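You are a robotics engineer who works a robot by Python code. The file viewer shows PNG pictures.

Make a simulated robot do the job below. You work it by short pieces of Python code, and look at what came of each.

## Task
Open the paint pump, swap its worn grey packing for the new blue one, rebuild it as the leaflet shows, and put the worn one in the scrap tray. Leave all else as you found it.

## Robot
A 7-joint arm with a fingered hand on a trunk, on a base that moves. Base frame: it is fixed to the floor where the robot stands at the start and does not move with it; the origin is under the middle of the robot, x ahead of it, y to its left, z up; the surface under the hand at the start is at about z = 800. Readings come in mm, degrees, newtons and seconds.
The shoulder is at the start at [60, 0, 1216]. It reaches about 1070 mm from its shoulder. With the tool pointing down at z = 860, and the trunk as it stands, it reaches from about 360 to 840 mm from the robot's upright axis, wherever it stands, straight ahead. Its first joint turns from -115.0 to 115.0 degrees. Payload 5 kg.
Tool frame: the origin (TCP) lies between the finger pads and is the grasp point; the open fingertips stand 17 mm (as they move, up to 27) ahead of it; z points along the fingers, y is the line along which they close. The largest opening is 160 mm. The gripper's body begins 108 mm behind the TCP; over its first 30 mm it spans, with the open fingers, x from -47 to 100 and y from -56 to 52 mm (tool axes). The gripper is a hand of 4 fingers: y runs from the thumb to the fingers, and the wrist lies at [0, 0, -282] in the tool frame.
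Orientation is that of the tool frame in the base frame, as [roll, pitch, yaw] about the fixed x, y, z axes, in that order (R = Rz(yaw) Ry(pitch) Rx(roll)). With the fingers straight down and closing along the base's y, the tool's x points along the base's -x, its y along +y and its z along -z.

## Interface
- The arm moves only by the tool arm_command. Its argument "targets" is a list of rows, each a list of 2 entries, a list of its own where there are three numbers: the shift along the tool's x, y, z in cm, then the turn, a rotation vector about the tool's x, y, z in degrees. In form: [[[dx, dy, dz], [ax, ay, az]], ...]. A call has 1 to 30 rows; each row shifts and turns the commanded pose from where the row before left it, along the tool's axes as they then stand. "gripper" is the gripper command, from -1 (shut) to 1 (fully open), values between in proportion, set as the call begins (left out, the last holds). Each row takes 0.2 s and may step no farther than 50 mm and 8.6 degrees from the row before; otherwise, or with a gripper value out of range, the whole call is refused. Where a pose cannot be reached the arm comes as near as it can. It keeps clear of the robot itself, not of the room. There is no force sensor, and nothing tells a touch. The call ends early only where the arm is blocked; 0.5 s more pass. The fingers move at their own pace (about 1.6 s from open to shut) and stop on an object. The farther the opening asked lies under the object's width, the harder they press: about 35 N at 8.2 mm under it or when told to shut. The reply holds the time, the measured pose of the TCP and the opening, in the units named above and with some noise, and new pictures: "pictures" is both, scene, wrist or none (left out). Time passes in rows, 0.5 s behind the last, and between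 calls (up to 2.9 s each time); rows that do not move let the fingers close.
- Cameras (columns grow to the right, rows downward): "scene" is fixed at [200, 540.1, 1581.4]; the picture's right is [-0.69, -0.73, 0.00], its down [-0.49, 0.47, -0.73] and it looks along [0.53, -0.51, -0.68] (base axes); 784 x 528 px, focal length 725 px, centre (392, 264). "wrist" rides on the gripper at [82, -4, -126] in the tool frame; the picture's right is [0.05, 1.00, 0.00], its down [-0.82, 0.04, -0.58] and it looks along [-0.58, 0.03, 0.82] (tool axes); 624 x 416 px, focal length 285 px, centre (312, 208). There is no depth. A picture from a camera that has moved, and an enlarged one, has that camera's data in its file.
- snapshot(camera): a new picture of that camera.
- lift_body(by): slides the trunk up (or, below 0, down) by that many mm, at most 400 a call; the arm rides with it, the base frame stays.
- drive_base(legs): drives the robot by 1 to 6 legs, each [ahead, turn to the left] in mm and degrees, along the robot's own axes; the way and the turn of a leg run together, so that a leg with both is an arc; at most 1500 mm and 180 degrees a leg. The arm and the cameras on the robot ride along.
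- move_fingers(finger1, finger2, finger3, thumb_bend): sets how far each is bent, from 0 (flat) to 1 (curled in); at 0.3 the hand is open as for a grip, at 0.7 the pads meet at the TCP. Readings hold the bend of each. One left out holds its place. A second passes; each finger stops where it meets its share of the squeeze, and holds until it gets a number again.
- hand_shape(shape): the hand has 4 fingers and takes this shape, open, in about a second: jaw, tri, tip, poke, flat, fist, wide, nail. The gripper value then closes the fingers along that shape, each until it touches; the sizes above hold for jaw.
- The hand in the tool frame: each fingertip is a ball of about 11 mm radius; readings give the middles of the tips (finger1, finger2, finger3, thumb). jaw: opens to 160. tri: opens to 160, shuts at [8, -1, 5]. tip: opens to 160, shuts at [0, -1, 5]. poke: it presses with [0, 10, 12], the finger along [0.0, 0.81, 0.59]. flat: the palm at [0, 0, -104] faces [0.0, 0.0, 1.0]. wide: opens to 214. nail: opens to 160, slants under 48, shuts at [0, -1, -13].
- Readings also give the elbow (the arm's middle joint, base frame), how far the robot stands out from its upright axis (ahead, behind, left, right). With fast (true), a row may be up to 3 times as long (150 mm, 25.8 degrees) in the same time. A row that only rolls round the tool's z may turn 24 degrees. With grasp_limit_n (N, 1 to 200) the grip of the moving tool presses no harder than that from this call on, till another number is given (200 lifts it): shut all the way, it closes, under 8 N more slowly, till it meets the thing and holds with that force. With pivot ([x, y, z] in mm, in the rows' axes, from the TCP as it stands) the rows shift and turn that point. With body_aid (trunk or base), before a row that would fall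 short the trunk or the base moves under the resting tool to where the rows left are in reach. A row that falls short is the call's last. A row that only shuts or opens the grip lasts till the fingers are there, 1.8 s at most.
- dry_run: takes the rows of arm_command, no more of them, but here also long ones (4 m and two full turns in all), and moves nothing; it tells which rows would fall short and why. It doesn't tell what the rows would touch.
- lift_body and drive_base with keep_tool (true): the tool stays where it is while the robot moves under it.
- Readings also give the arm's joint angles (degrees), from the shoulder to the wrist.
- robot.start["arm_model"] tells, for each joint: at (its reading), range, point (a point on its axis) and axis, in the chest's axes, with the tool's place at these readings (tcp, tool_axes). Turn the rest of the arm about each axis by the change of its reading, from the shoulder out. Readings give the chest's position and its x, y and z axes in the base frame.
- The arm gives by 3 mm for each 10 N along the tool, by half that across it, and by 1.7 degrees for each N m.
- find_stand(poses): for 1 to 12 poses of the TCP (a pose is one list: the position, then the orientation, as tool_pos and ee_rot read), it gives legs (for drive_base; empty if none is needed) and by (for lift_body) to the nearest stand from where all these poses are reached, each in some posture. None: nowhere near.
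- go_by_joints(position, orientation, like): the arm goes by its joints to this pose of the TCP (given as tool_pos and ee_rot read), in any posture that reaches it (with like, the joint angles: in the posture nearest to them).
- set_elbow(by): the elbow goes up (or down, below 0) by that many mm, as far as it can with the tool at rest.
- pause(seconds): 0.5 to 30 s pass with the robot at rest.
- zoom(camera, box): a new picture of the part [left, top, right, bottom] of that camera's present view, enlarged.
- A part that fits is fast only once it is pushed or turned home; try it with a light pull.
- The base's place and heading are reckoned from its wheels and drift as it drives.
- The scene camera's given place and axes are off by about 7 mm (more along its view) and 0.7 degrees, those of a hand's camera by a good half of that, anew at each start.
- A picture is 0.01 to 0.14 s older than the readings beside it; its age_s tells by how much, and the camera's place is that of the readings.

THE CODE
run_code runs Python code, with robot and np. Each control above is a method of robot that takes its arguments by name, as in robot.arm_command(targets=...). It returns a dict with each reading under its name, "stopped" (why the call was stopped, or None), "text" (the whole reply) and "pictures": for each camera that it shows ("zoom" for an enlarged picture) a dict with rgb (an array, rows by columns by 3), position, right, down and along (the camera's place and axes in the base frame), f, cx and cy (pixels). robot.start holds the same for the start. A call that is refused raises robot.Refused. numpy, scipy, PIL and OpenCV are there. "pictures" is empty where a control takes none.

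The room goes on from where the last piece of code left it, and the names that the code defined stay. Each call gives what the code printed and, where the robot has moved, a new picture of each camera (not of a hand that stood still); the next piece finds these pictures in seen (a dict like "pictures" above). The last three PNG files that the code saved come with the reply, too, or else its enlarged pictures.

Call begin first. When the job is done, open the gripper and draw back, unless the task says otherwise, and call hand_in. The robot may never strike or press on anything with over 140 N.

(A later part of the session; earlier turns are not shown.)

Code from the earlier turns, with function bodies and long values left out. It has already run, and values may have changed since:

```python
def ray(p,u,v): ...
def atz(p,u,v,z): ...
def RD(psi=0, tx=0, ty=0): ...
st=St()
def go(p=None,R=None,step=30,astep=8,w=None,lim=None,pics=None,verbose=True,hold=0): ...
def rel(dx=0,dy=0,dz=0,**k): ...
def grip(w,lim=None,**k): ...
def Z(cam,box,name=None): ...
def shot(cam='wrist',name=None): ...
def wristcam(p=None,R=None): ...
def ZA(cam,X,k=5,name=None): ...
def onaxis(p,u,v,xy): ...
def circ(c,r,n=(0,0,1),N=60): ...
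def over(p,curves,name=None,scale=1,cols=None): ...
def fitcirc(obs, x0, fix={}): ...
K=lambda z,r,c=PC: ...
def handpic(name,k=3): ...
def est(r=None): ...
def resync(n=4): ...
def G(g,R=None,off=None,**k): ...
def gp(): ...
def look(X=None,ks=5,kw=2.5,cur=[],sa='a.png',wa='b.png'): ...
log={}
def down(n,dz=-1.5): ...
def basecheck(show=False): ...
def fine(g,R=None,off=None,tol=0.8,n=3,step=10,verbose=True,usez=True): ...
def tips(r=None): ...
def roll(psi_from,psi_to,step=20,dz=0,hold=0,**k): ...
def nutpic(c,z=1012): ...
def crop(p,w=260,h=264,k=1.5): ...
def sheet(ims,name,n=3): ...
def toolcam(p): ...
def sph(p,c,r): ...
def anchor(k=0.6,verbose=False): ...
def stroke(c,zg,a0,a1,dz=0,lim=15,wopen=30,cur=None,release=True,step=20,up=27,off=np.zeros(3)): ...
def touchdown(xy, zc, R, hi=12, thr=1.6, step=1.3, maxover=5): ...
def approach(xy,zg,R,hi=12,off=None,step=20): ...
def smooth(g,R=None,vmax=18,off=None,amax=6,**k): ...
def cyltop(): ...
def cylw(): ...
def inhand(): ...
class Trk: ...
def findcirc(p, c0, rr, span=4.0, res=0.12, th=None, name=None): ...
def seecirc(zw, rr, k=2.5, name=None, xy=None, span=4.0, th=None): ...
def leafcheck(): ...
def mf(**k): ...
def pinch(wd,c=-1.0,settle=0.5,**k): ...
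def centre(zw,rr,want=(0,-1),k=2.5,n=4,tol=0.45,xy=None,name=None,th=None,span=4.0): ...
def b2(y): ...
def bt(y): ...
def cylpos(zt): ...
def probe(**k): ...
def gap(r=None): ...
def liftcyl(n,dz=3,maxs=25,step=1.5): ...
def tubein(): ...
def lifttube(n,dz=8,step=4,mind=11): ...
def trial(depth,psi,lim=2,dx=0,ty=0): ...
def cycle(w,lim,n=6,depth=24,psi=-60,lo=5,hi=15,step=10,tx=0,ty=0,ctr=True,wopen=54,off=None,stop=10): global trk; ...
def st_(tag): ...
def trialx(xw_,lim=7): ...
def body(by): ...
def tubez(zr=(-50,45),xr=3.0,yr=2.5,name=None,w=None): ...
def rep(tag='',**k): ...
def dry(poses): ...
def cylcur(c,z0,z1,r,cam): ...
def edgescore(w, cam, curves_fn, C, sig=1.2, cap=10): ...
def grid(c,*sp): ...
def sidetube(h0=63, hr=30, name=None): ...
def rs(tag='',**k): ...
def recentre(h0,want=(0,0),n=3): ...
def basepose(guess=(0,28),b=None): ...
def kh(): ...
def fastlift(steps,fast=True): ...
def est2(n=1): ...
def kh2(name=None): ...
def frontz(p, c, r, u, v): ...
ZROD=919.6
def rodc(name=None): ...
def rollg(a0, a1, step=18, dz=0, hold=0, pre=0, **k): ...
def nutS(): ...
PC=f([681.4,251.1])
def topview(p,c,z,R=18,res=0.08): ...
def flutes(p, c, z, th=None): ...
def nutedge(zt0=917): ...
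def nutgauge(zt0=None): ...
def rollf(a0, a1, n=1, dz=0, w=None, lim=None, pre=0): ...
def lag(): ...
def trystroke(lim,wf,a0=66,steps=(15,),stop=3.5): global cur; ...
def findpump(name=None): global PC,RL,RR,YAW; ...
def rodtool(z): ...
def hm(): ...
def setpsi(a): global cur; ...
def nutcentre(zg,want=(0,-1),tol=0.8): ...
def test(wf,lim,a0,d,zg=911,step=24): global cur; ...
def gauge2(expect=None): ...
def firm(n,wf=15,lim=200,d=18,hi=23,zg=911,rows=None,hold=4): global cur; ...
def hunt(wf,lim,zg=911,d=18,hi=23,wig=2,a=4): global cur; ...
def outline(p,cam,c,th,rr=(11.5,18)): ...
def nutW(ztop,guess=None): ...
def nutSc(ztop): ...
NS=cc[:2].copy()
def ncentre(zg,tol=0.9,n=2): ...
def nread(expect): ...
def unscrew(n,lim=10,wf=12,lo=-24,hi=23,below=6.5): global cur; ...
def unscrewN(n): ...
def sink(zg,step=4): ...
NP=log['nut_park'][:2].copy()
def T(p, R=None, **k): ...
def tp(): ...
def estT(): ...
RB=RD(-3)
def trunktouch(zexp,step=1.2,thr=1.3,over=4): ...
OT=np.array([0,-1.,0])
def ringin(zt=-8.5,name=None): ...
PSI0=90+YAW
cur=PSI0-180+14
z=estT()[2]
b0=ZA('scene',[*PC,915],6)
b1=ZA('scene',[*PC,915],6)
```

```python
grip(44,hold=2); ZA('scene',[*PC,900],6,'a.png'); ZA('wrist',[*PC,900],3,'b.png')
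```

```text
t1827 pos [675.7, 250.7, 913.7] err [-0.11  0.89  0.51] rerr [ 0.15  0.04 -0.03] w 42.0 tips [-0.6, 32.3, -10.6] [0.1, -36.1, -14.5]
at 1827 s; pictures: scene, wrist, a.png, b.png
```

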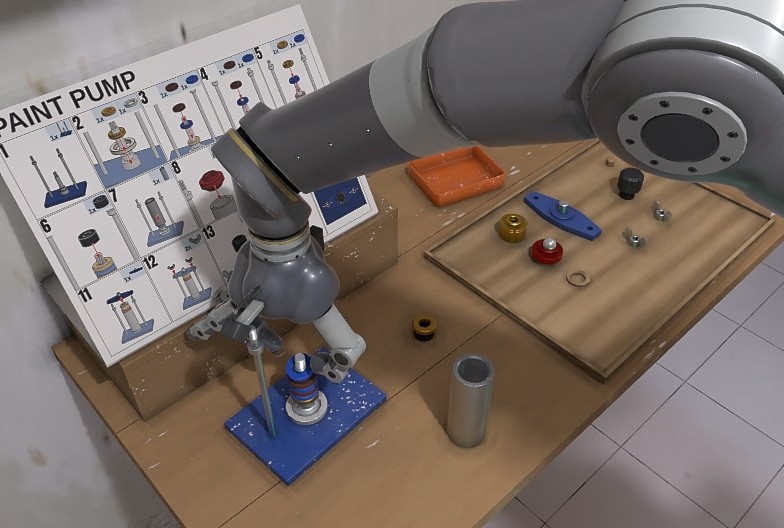

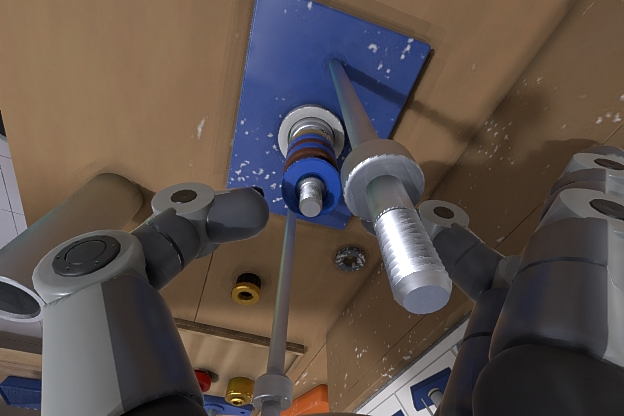

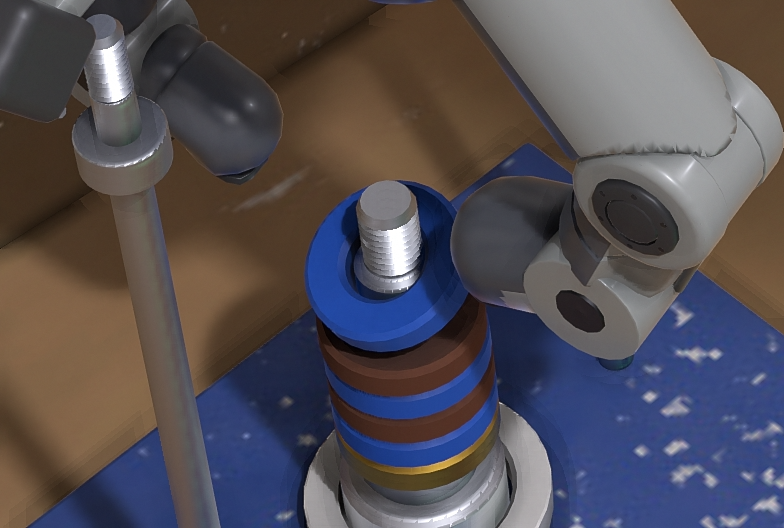

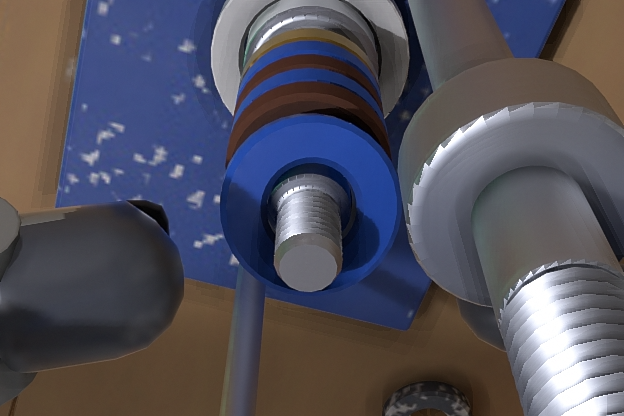

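```python
body(130); print(estT()); 
s=ZA('scene',[*PC,895],6,'a.png'); w=ZA('wrist',[*PC,900],6,'b.png'); print(st.r['joint angles'] if 'joint angles' in st.r else st.r.keys())
```

```text
[ 675.66  249.55 1042.58]
[-37.2, 56.4, -25.1, 75.5, 9.2, 62.8, -28.7]
at 1829 s; pictures: scene, wrist, a.png, b.png
```

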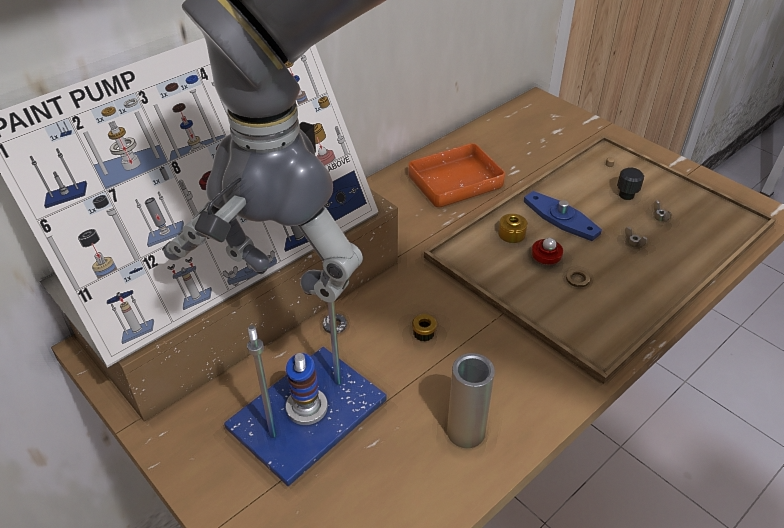

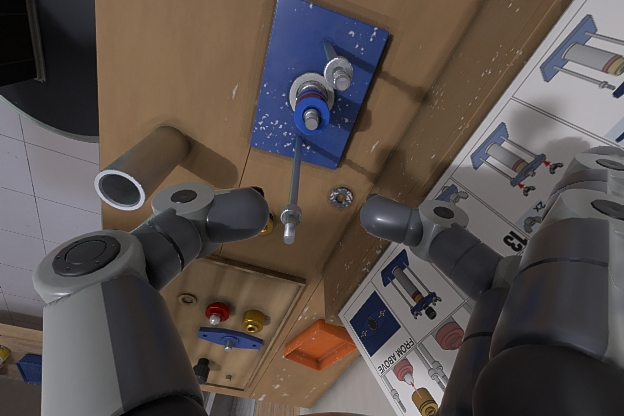

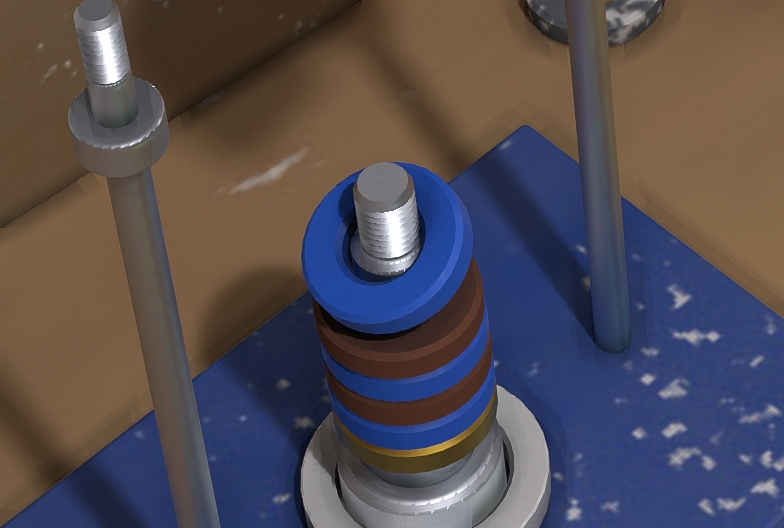

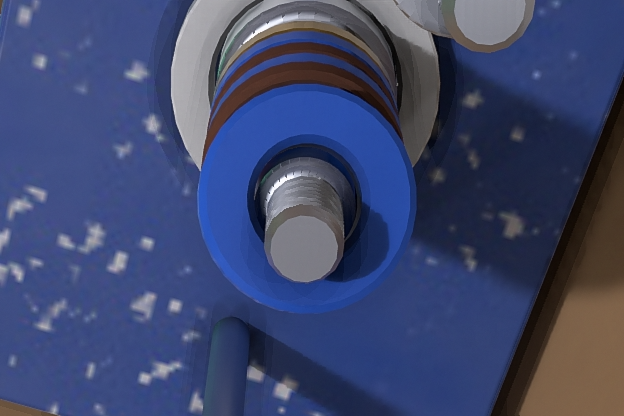

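```python
from scipy.optimize import least_squares
ps=[(305,255),(330,305),(365,322),(420,305),(455,265),(465,225),(445,180),(410,165),(345,182),(315,220)]
pw=[(200,205),(230,280),(310,311),(385,275),(410,205),(385,135),(305,95),(230,130)]
def resid(x):
    c=x[:3]; n=np.array([x[3],x[4],1.]); n/=np.linalg.norm(n); out=[]
    for p,pts in ((s,ps),(w,pw)):
        for u,v in pts:
            o,d=ray(p,u,v); X=o+d*((c-o)@n)/(d@n); out.append(np.linalg.norm(X-c)-x[5])
    return out
r=least_squares(resid,[*PC,903,0,0.3,16]); x=r.x; print(x,np.round(r.fun,2), np.degrees(np.arctan(np.hypot(x[3],x[4]))))
n=np.array([x[3],x[4],1.])
over(s,[circ(x[:3],x[5],n)],'a.png'); over(w,[circ(x[:3],x[5],n)],'b.png'); print(PC,NS,YAW,PSI0)
```

```text
[672.96 249.24 904.65  -0.07   0.39  16.16] [-0.01 -0.43  0.19 -0.21  0.04  0.67  0.89  0.42  0.03 -0.39 -0.26 -0.63 -0.98 -0.19  0.29  0.37  0.36 -0.17] 21.467763975277098
[674.3  247.24] [674.51 246.43] 4.260199607942672 94.26019960794267
at 1829 s; pictures: a.png, b.png
```

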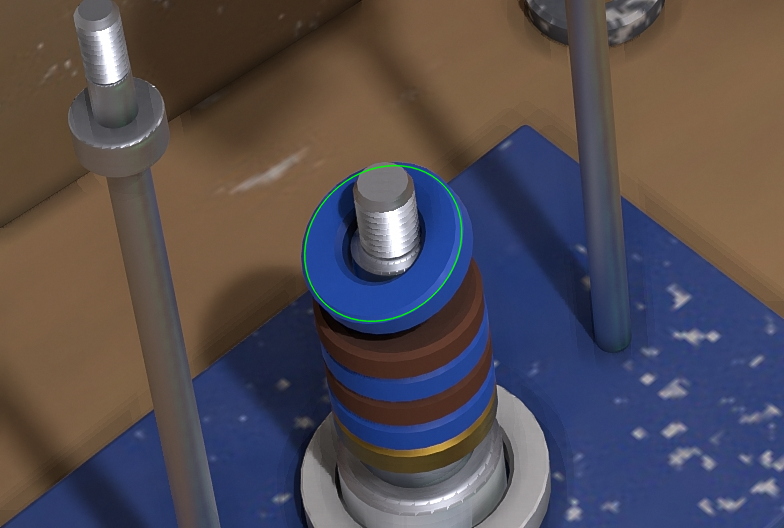

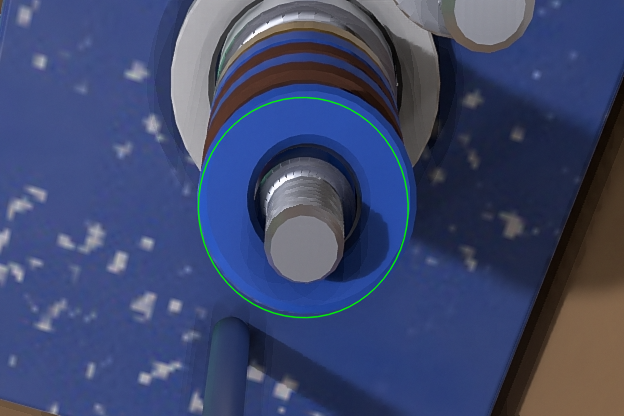

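```python
rel(dz=15,verbose=False)
go(R=RD(cur),verbose=False)
setpsi(PSI0-360); cur=PSI0
print(st.r['joint angles'])
r=robot.hand_shape(shape='tip'); st.r=r
grip(2,lim=5,hold=2)
G([PC[0]+2,PC[1]-14.5,1045],RD(PSI0),hold=1); anchor(0.7,True)
print(st.r['text'])
```

```text
[-57.2, 75.4, -69.1, 75.3, 43.7, 88.6, 137.5]
t1839 pos [676.0, 250.7, 1057.8] err [ 0.19  0.89 -0.39] rerr [-0.11  0.09 -0.16] w 2.6 tips [0.3, 6.7, 5.8] [-0.1, -19.8, 3.6] 
t1840 pos [674.9, 232.9, 1049.0] err [-0.4   0.23 -1.2 ] rerr [-0.11  0.09 -0.16] w 0.2 tips [0.3, 6.7, 5.8] [-0.1, -12.0, 3.1] 
anchor [-0.67  0.13 -0.88] [-0.15  0.08 -0.14]
time: 1840.3
tool_pos: [674.9, 232.9, 1049.0]
ee_rot: [179.9, -0.1, -85.9]
width: 0.2
shape: tip
bend: [0.09, 0.71, 0.08, 0.7]
fingertips: [[29.6, 115.1, -5.8], [0.3, 6.7, 5.8], [-29.4, 117.7, -9.2], [-0.1, -12.0, 3.1]]
joint angles: [-56.7, 75.1, -68.5, 77.5, 44.5, 87.0, 135.5]
elbow: [297.7, 293.7, 1435.4]
joints allow a turn about the tool's z of: [50.0, -360.0]
trunk travel left (down, up): [-955.0, 35.0]
robot x, y, heading: [0.8, 1.3, -0.0]
stands out: [746.0, 302.0, 379.0, 345.0]
chest position: [-0.0, 0.1, 1347.6]
chest axes: [[1.0, 0.0, -0.0001], [0.0, 1.0, -0.0002], [0.0001, 0.0002, 1.0]]
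at 1840 s; pictures: scene, wrist
```

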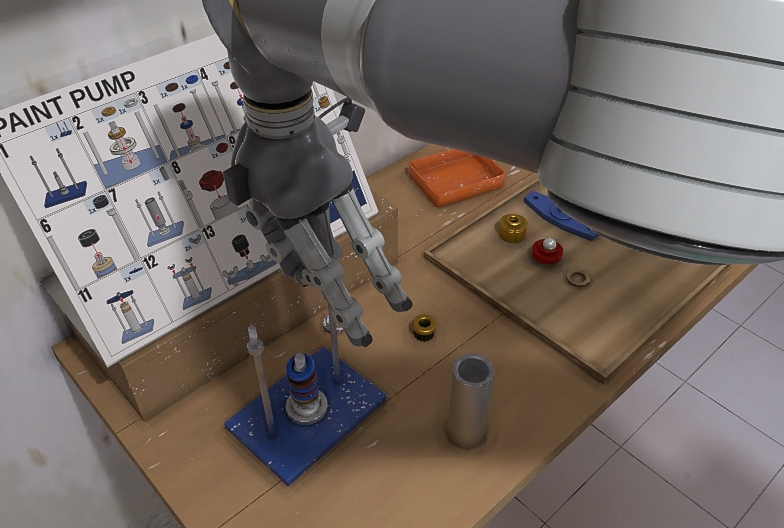

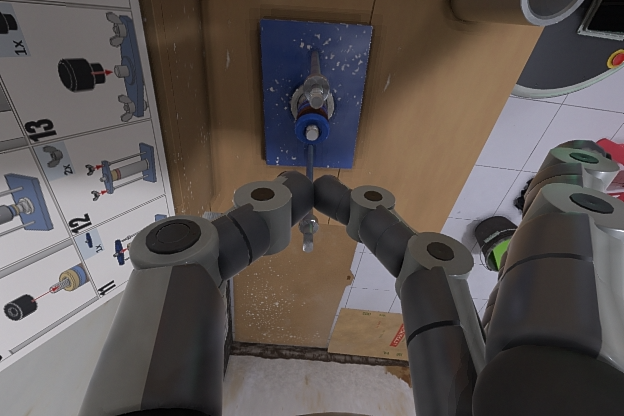

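```python
grip(7,hold=1)
body(-(est2()[2]-937)); print(est2(), st.r['fingertips'])
ZA('scene',[*PC,915],5,'a.png'); ZA('wrist',[*PC,915],3,'b.png')
```

```text
t1841 pos [674.7, 232.7, 1049.1] err [-0.13 -0.05 -0.48] rerr [-0.06  0.06 -0.11] w 7.7 tips [0.0, 14.0, 5.8] [0.8, -16.5, 3.4] 
[675.1  232.29 938.71] [[29.7, 123.2, -14.9], [0.0, 14.0, 5.8], [-30.0, 123.6, -15.0], [0.8, -16.5, 3.4]]
at 1843 s; pictures: scene, wrist, a.png, b.png
```

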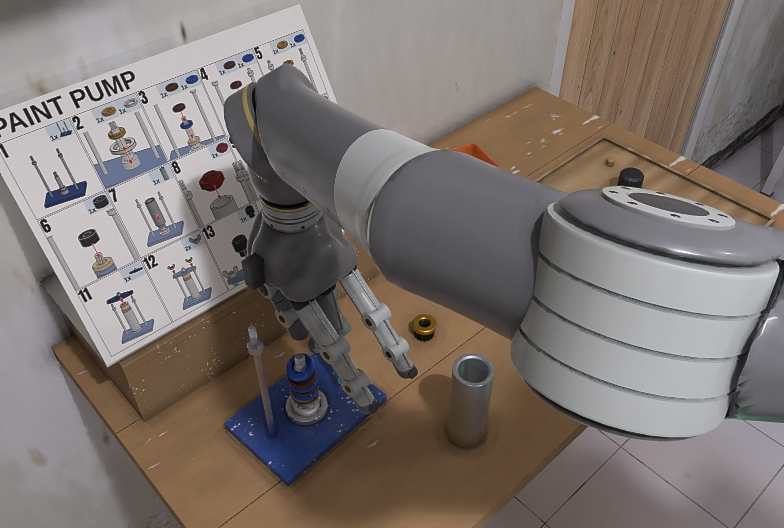

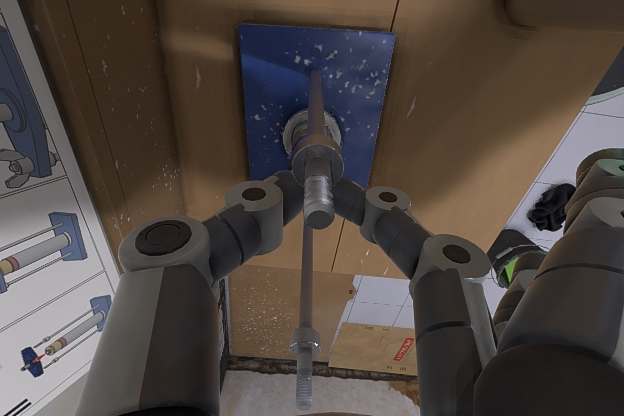

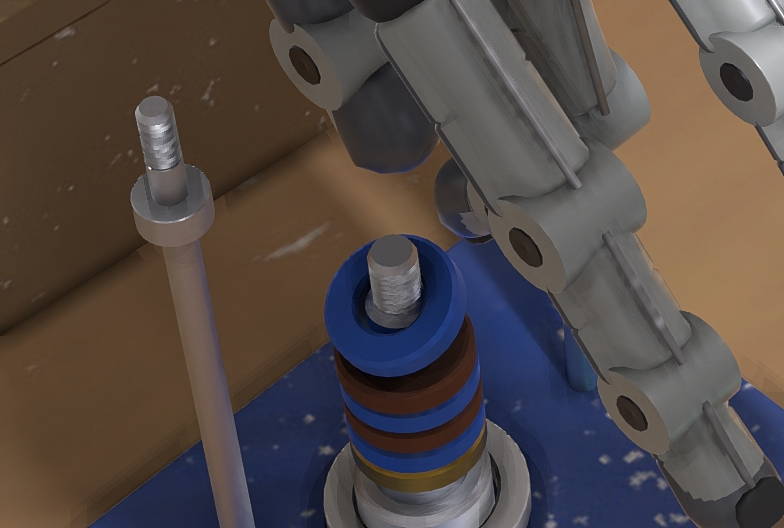

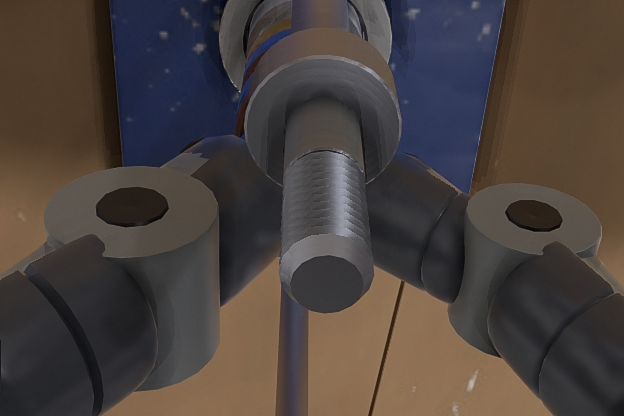

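```python
tb=np.array(st.r['fingertips'][3]); 
G([PC[0]+1.3,PC[1]-18.3,936],RD(PSI0),off=tb,hold=1); anchor(0.7,True); G([PC[0]+1.3,PC[1]-18.3,934],RD(PSI0),off=tb,hold=1)
q,Q=est(); print('thumb',q+Q@tb)
ims=[]
for d in (8,4,3,3):
    body(-d); q,Q=est(); tb=np.array(st.r['fingertips'][3]); print('thumb',q+Q@tb,lag(),tb)
    ims.append(ZA('scene',[*PC,900],6)['rgb'][60:460,200:600])
sheet(ims,'a.png',2)
```

```text
t1844 pos [658.5, 227.1, 939.6] err [-0.58 -1.41  0.2 ] rerr [-0.11  0.09 -0.16] w 7.8 tips [0.0, 14.0, 5.8] [0.8, -16.5, 3.4] 
anchor [-1.03 -1.59  0.41] [-0.09  0.09 -0.18]
t1844 pos [658.6, 228.6, 938.4] err [-0.48  0.09  1.  ] rerr [-0.11  0.09 -0.16] w 7.8 tips [0.0, 14.0, 5.8] [0.8, -16.5, 3.4] 
thumb [674.35 229.23 935.02]
thumb [673.39 228.84 926.61] (array([-2.3, -0.5,  0.4]), np.float64(-0.2)) [  0.8 -16.5   3.4]
thumb [673.82 229.76 921.47] (array([-1.6,  1. , -0.3]), np.float64(-0.2)) [  0.8 -16.5   3.4]
thumb [674.28 229.77 920.29] (array([-0.6,  1.2,  2. ]), np.float64(-0.2)) [  0.8 -16.5   3.4]
thumb [673.59 231.01 913.7 ] (array([-1.2,  1.6, -0.3]), np.float64(-0.2)) [ -0.4 -16.2   5.2]
at 1847 s; pictures: scene, wrist, a.png
```

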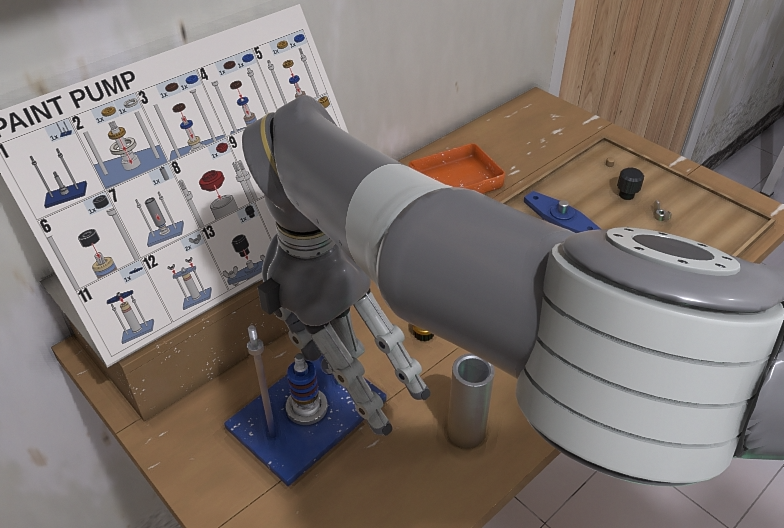

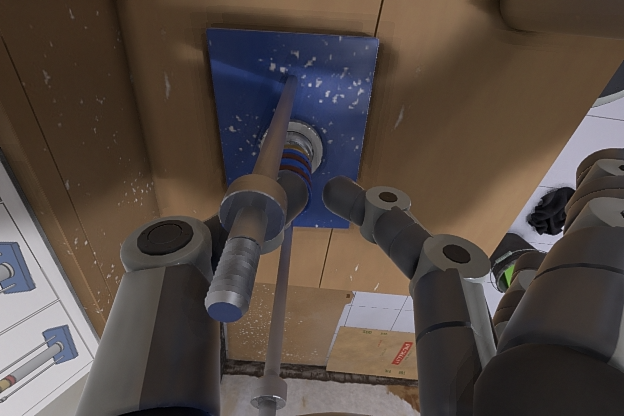

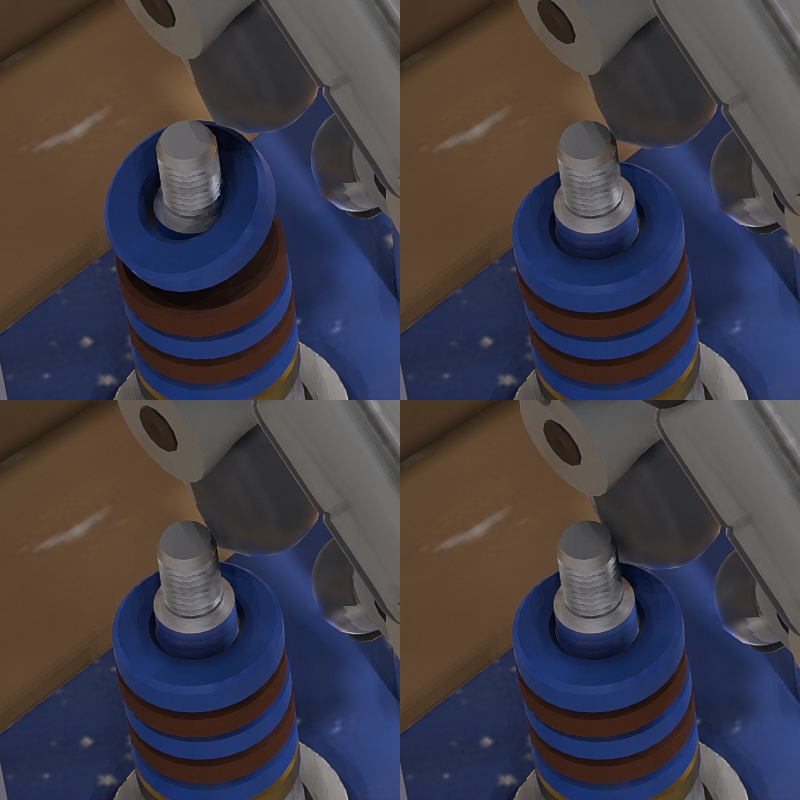

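```python
rel(dy=-2,verbose=False); body(125); print(est2()); findpump()
s=ZA('scene',[*PC,890],6)
over(s,[circ([*NS,894.7],16.0),circ([*NS,919.6],4.85)],'a.png',1.3)
print(NP); print([k for k in log])
```

```text
[ 657.72  226.69 1038.63]
pump: n 5 res 0.40 turn 3.17 PC [674.28 247.24]
[671.55  40.87]
['knob', 'stud', 'nutR_free', 'nutR_clear', 'nutR_w', 'rodR', 'nutR', 'nutL', 'yoke_s', 'yoke_w', 'yoke_g', 'yoke_w0', 'yoke_s1', 'yoke_s2', 'yoke_w2', 'cap_s', 'yoke', 'cap', 'ball_s', 'seat', 'cyl_s', 'cyl', 'stack_s', 'cyl_park', 'stack_w', 'stack0', 'nut_free', 'nut_inhand', 'nut_park', 'brass_inhand', 'brass_park']
at 1850 s; pictures: scene, wrist, a.png
```

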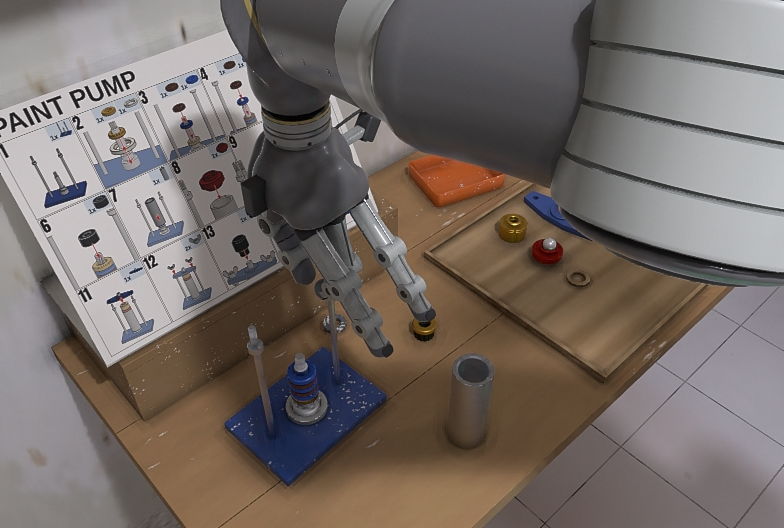

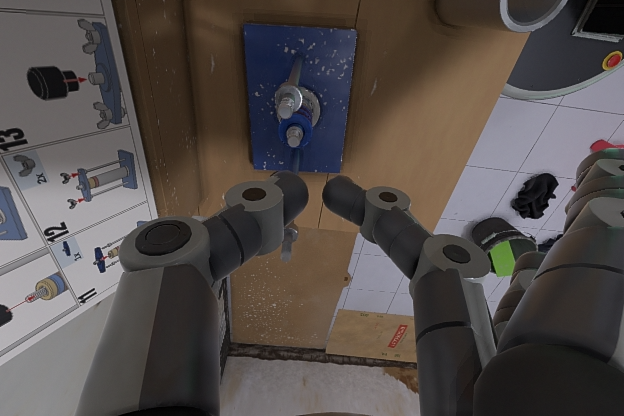

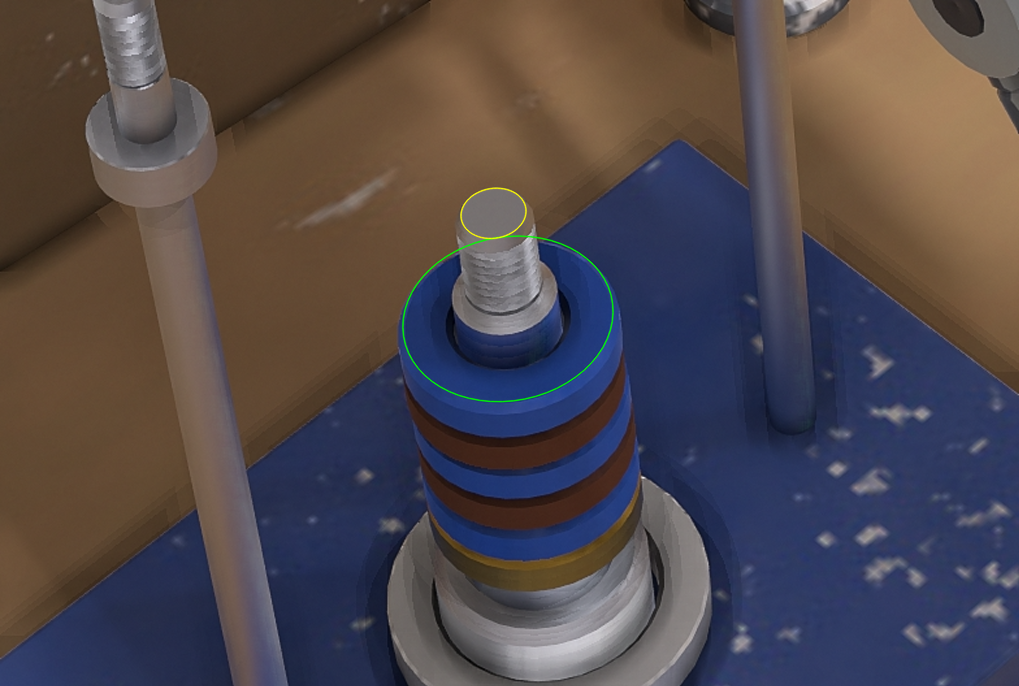

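```python
grip(52,verbose=False)
G([NP[0],NP[1],1036],RD(100),verbose=False); cur=100
body(-170); anchor(0.6); print(est2())
c=centre(823.5,(7.5,16.5),xy=NP,k=3,name='b.png')
ZA('scene',[*NP,820],6,'a.png')
```

```text
[668.09  42.03 864.86]
centre [ 1.14 -3.16 46.56] [(8.34, 3.44)]
centre [ 0.38 -0.78 46.32] [(8.34, 3.46)]
at 1856 s; pictures: scene, wrist, b.png, a.png
```

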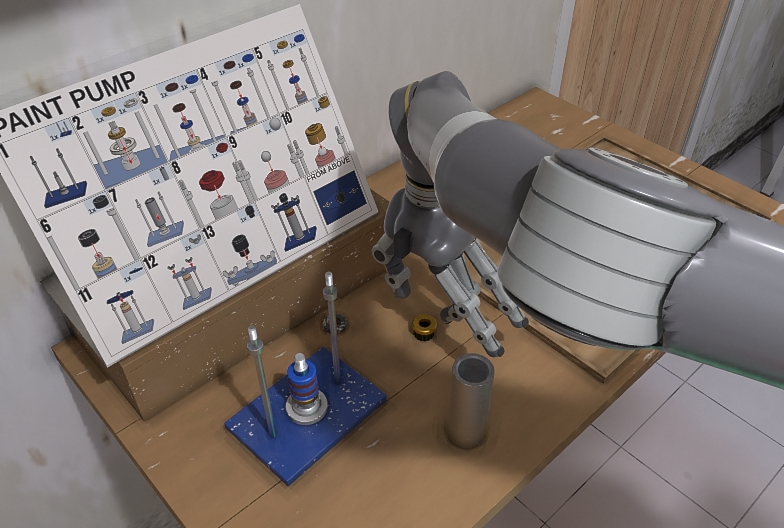

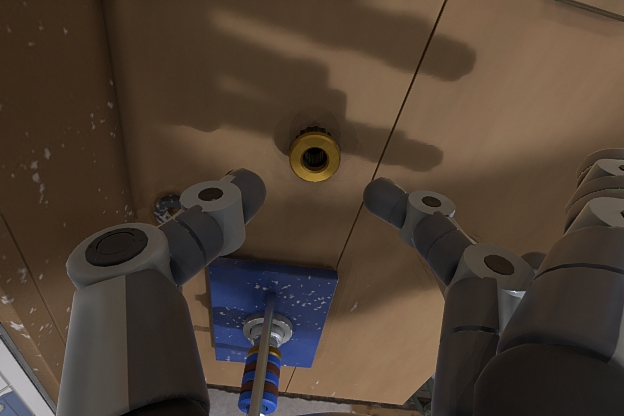

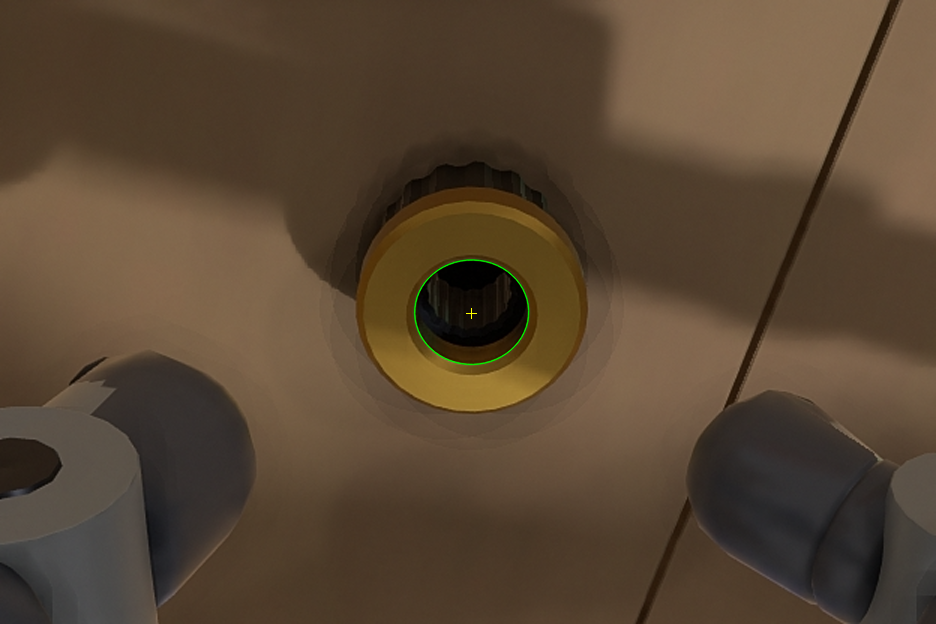

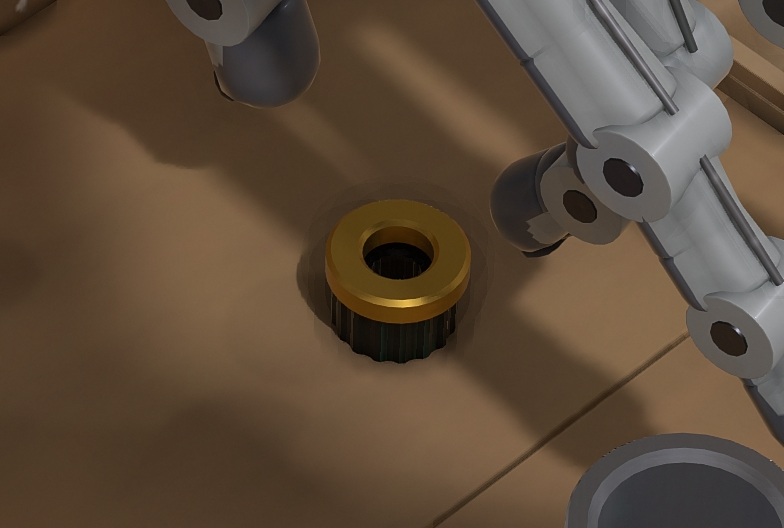

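```python
body(-(est2()[2]-827)); anchor(0.5); grip(44,verbose=False)
c=centre(823.5,(7.8,9.8),xy=NP,k=3)
z=est2()[2]; body(-(z-820.3)); print(est2(),st.r['fingertips'])
c=centre(823.5,(7.8,9.8),xy=NP,k=3,n=2,tol=0.6,name='b.png'); print(est2(),est2())
ZA('scene',[*NP,820],6,'a.png')
```

```text
centre [ 0.28 -1.32  8.71] [(8.4, 3.38)]
[672.05  41.02 820.39] [[30.2, 125.1, -15.0], [-0.1, 31.9, 6.6], [-30.2, 124.9, -15.6], [0.4, -34.8, 3.8]]
centre [ 0.14 -0.59  2.08] [(8.4, 3.4)]
[672.05  41.02 820.39] [672.05  41.02 820.39]
at 1859 s; pictures: scene, wrist, b.png, a.png
```

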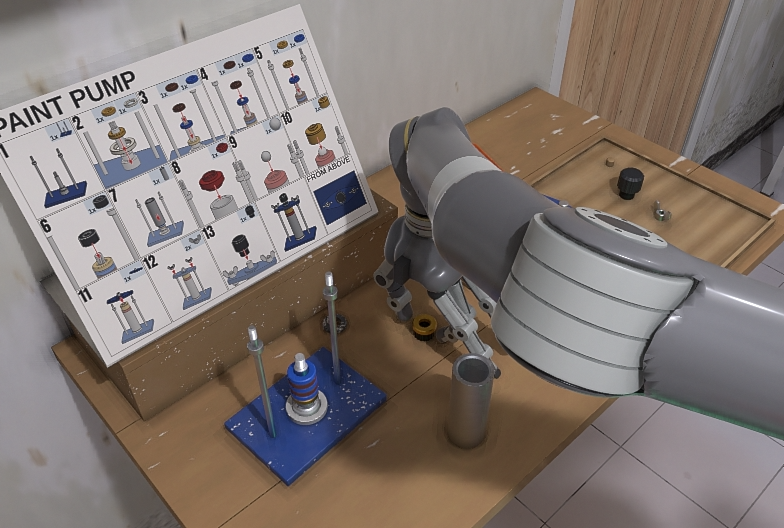

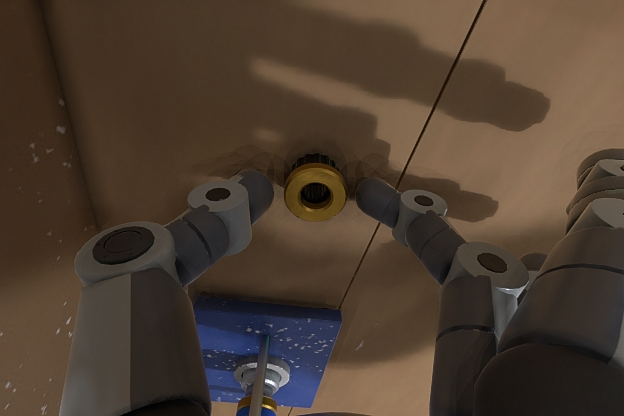

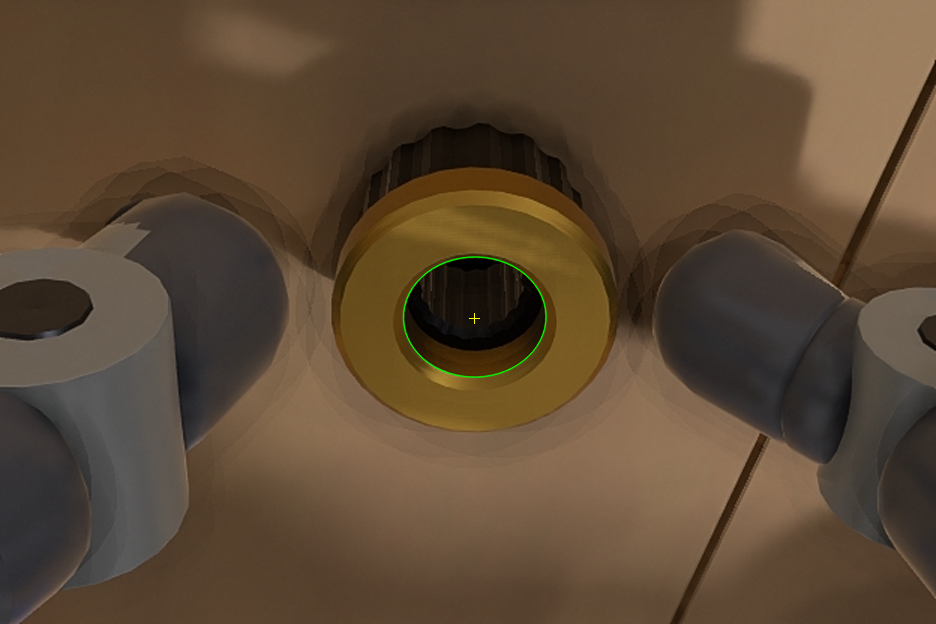

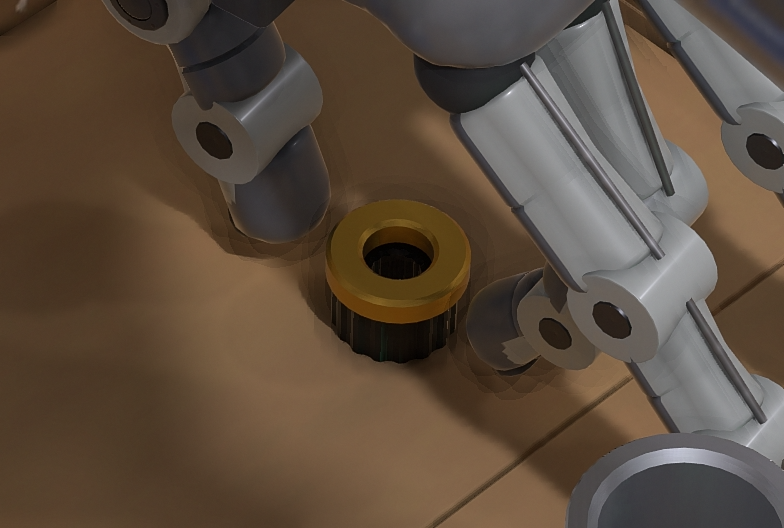

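```python
grip(0,lim=4,hold=3); print(gap(),st.r['fingertips'])
print(ringin(2.0))
body(8); print(gap(),ringin(2.0)); body(22); print(gap(),ringin(2.0,name='b.png'))
ZA('scene',[*NP,835],6,'a.png')
```

```text
t1860 pos [671.3, 41.6, 825.3] err [ 1.53  0.13 -0.6 ] rerr [ 0.12 -0.05 -0.12] w 30.1 tips [0.3, 24.9, 6.3] [0.6, -27.1, 4.3] 
29.0 [[29.5, 108.2, -1.8], [0.3, 24.9, 6.3], [-29.5, 106.8, -2.5], [0.6, -27.1, 4.3]]
(array([-0.16, -0.86,  2.  ]), [(8.34, 3.4), (16.98, 2.19)])
29.0 (array([-0.16, -0.86,  2.  ]), [(8.34, 3.39), (16.98, 2.35)])
29.0 (array([-0.16, -0.86,  2.  ]), [(8.34, 2.98), (16.98, 2.21)])
at 1862 s; pictures: scene, wrist, b.png, a.png
```

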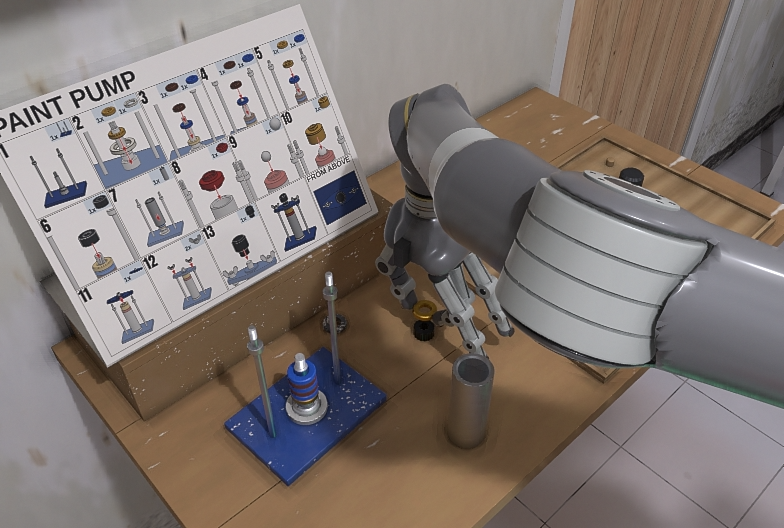

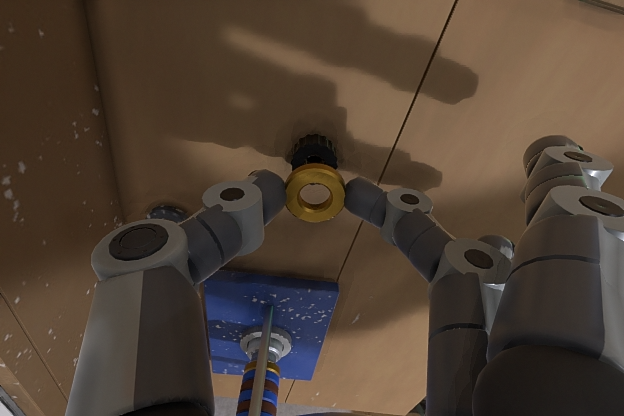

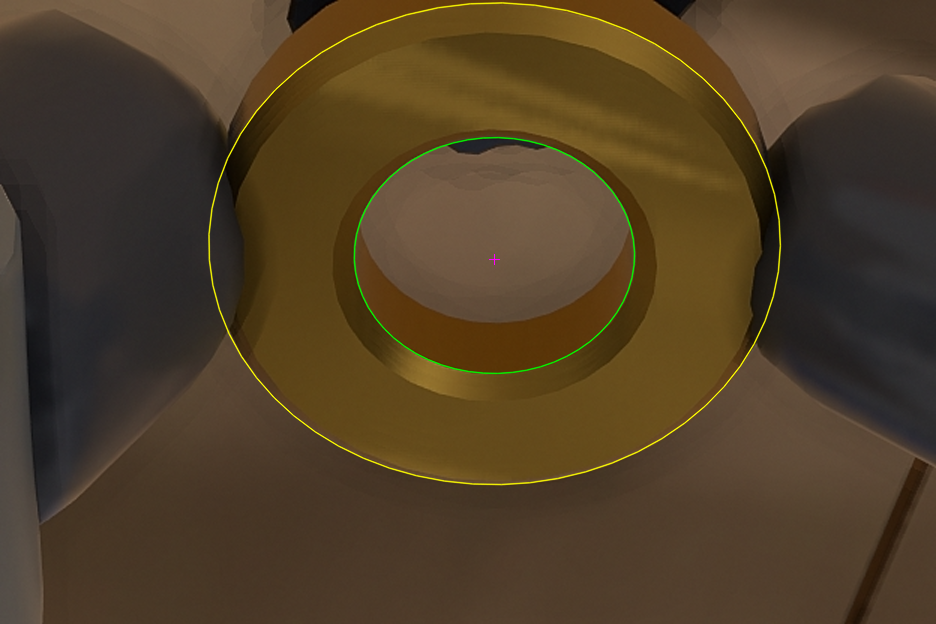

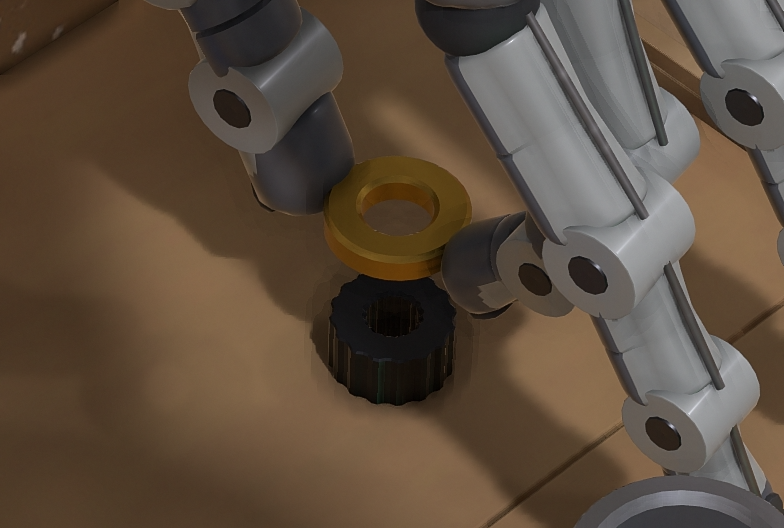

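```python
body(185); print(gap(),est2())
cur=PSI0+9
smooth([PC[0],PC[1],1036],RD(cur),vmax=14,verbose=False); anchor(0.6); G([PC[0],PC[1],1036],RD(cur),verbose=False); print(gap(),est2(),ringin(2.0))
body(-(est2()[2]-950)); print(gap(),est2(),ringin(2.0))
ZA('scene',[*PC,925],5,'a.png'); ZA('wrist',[*PC,930],3.5,'b.png')
```

```text
29.0 [ 670.41   41.68 1033.86]
-3.5 [ 674.05  248.41 1035.53] (array([-2.02,  2.86,  2.  ]), [(14.34, 0.68), (14.58, 0.68), (15.9, 1.21)])
-3.5 [674.21 248.26 950.74] (array([-2.14,  2.8 ,  2.  ]), [(14.7, 0.72), (16.02, 1.12)])
at 1872 s; pictures: scene, wrist, a.png, b.png
```

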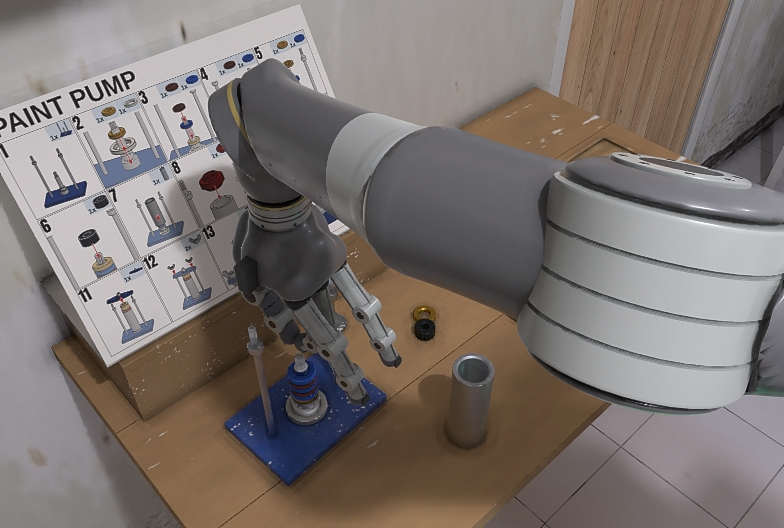

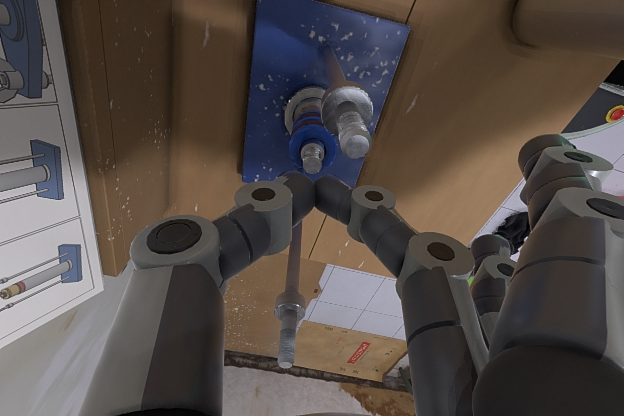

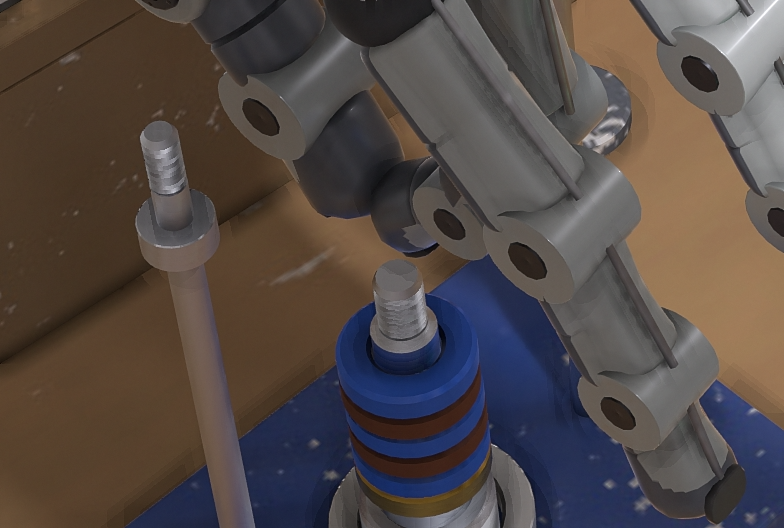

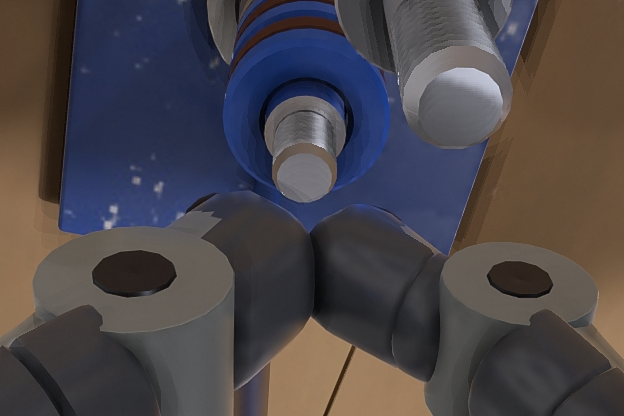

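```python
body(86); grip(52,verbose=False)
ZA('scene',[*NP,810],6,'a.png')
G([NP[0]+8,NP[1]-8,1036],RD(100),verbose=False); cur=100
body(-150); print(est2())
w=ZA('wrist',[NP[0]+8,NP[1]-8,810],3,'b.png')
```

```text
[679.14  33.35 885.74]
at 1880 s; pictures: scene, wrist, a.png, b.png
```

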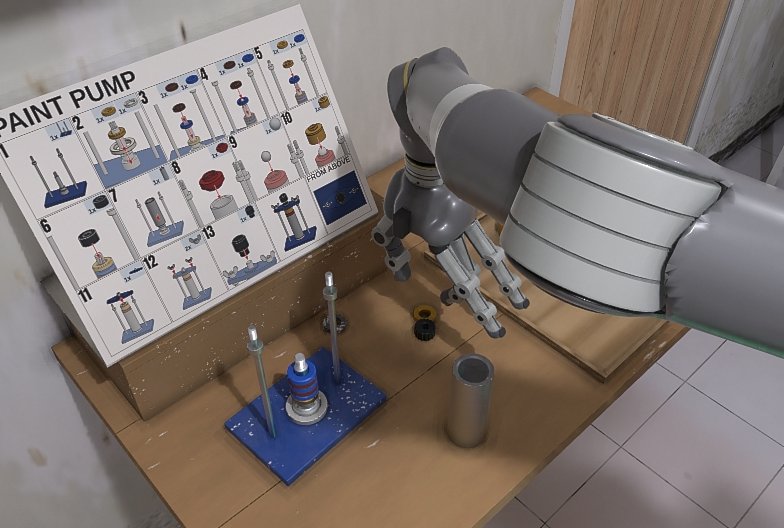

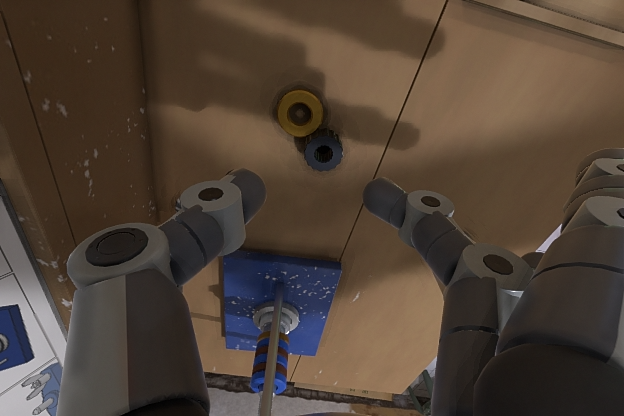

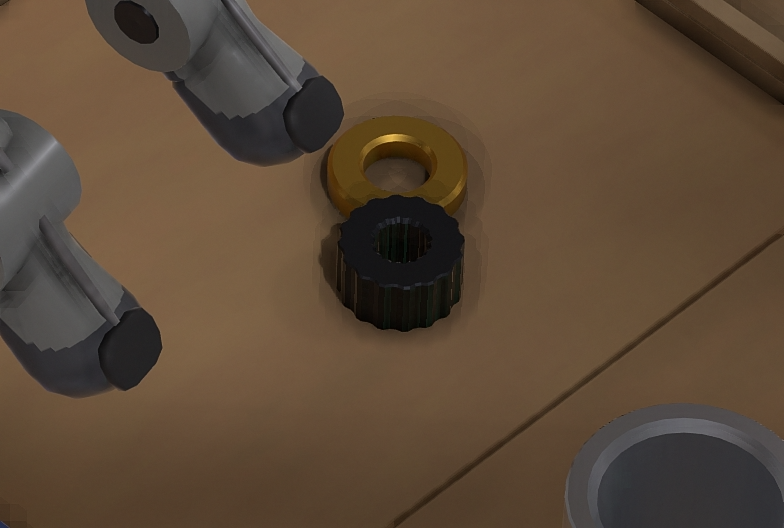

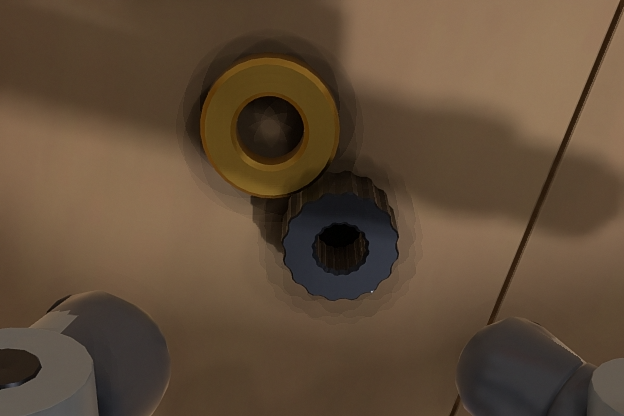

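```python
cB,pk=findcirc(w,[*atz(w,269,127,808.6)],(7.8,9.8)); cN=atz(w,340,246,816.4); print(cB,pk,cN)
BR=cB[:2].copy(); NP=cN[:2].copy(); d=BR-NP; a=np.degrees(np.arctan2(d[1],d[0])); print(a,np.linalg.norm(d))
psiB=a+180
r=robot.hand_shape(shape='nail'); st.r=r; grip(44,verbose=False)
setpsi(psiB)
T([*BR,860],RD(psiB),hold=1); anchor(0.6)
c=centre(808.6,(7.8,9.8),xy=BR,k=3,name='b.png'); print(estT(),st.r['fingertips'])
```

```text
[693.51  16.75 808.6 ] [(8.28, 3.31)] [670.77  38.58 816.4 ]
-43.82470409774089 31.525893117541404
t1886 pos [693.7, 18.2, 860.1] err [0.88 2.18 0.1 ] rerr [ 0.07 -0.07  0.12] w 42.7 tips [0.4, 31.9, -11.9] [0.8, -35.2, -13.5] 
centre [ 0.19  0.14 50.98] [(7.92, 1.8), (9.0, 1.77), (9.48, 3.46)]
centre [-0.22 -0.96 49.91] [(7.92, 1.83), (9.0, 1.79), (9.36, 3.46)]
[693.77  18.17 858.52] [[30.5, 125.3, -15.2], [0.4, 31.9, -11.9], [-30.0, 124.7, -14.7], [0.8, -35.2, -13.5]]
at 1887 s; pictures: scene, wrist, b.png
```

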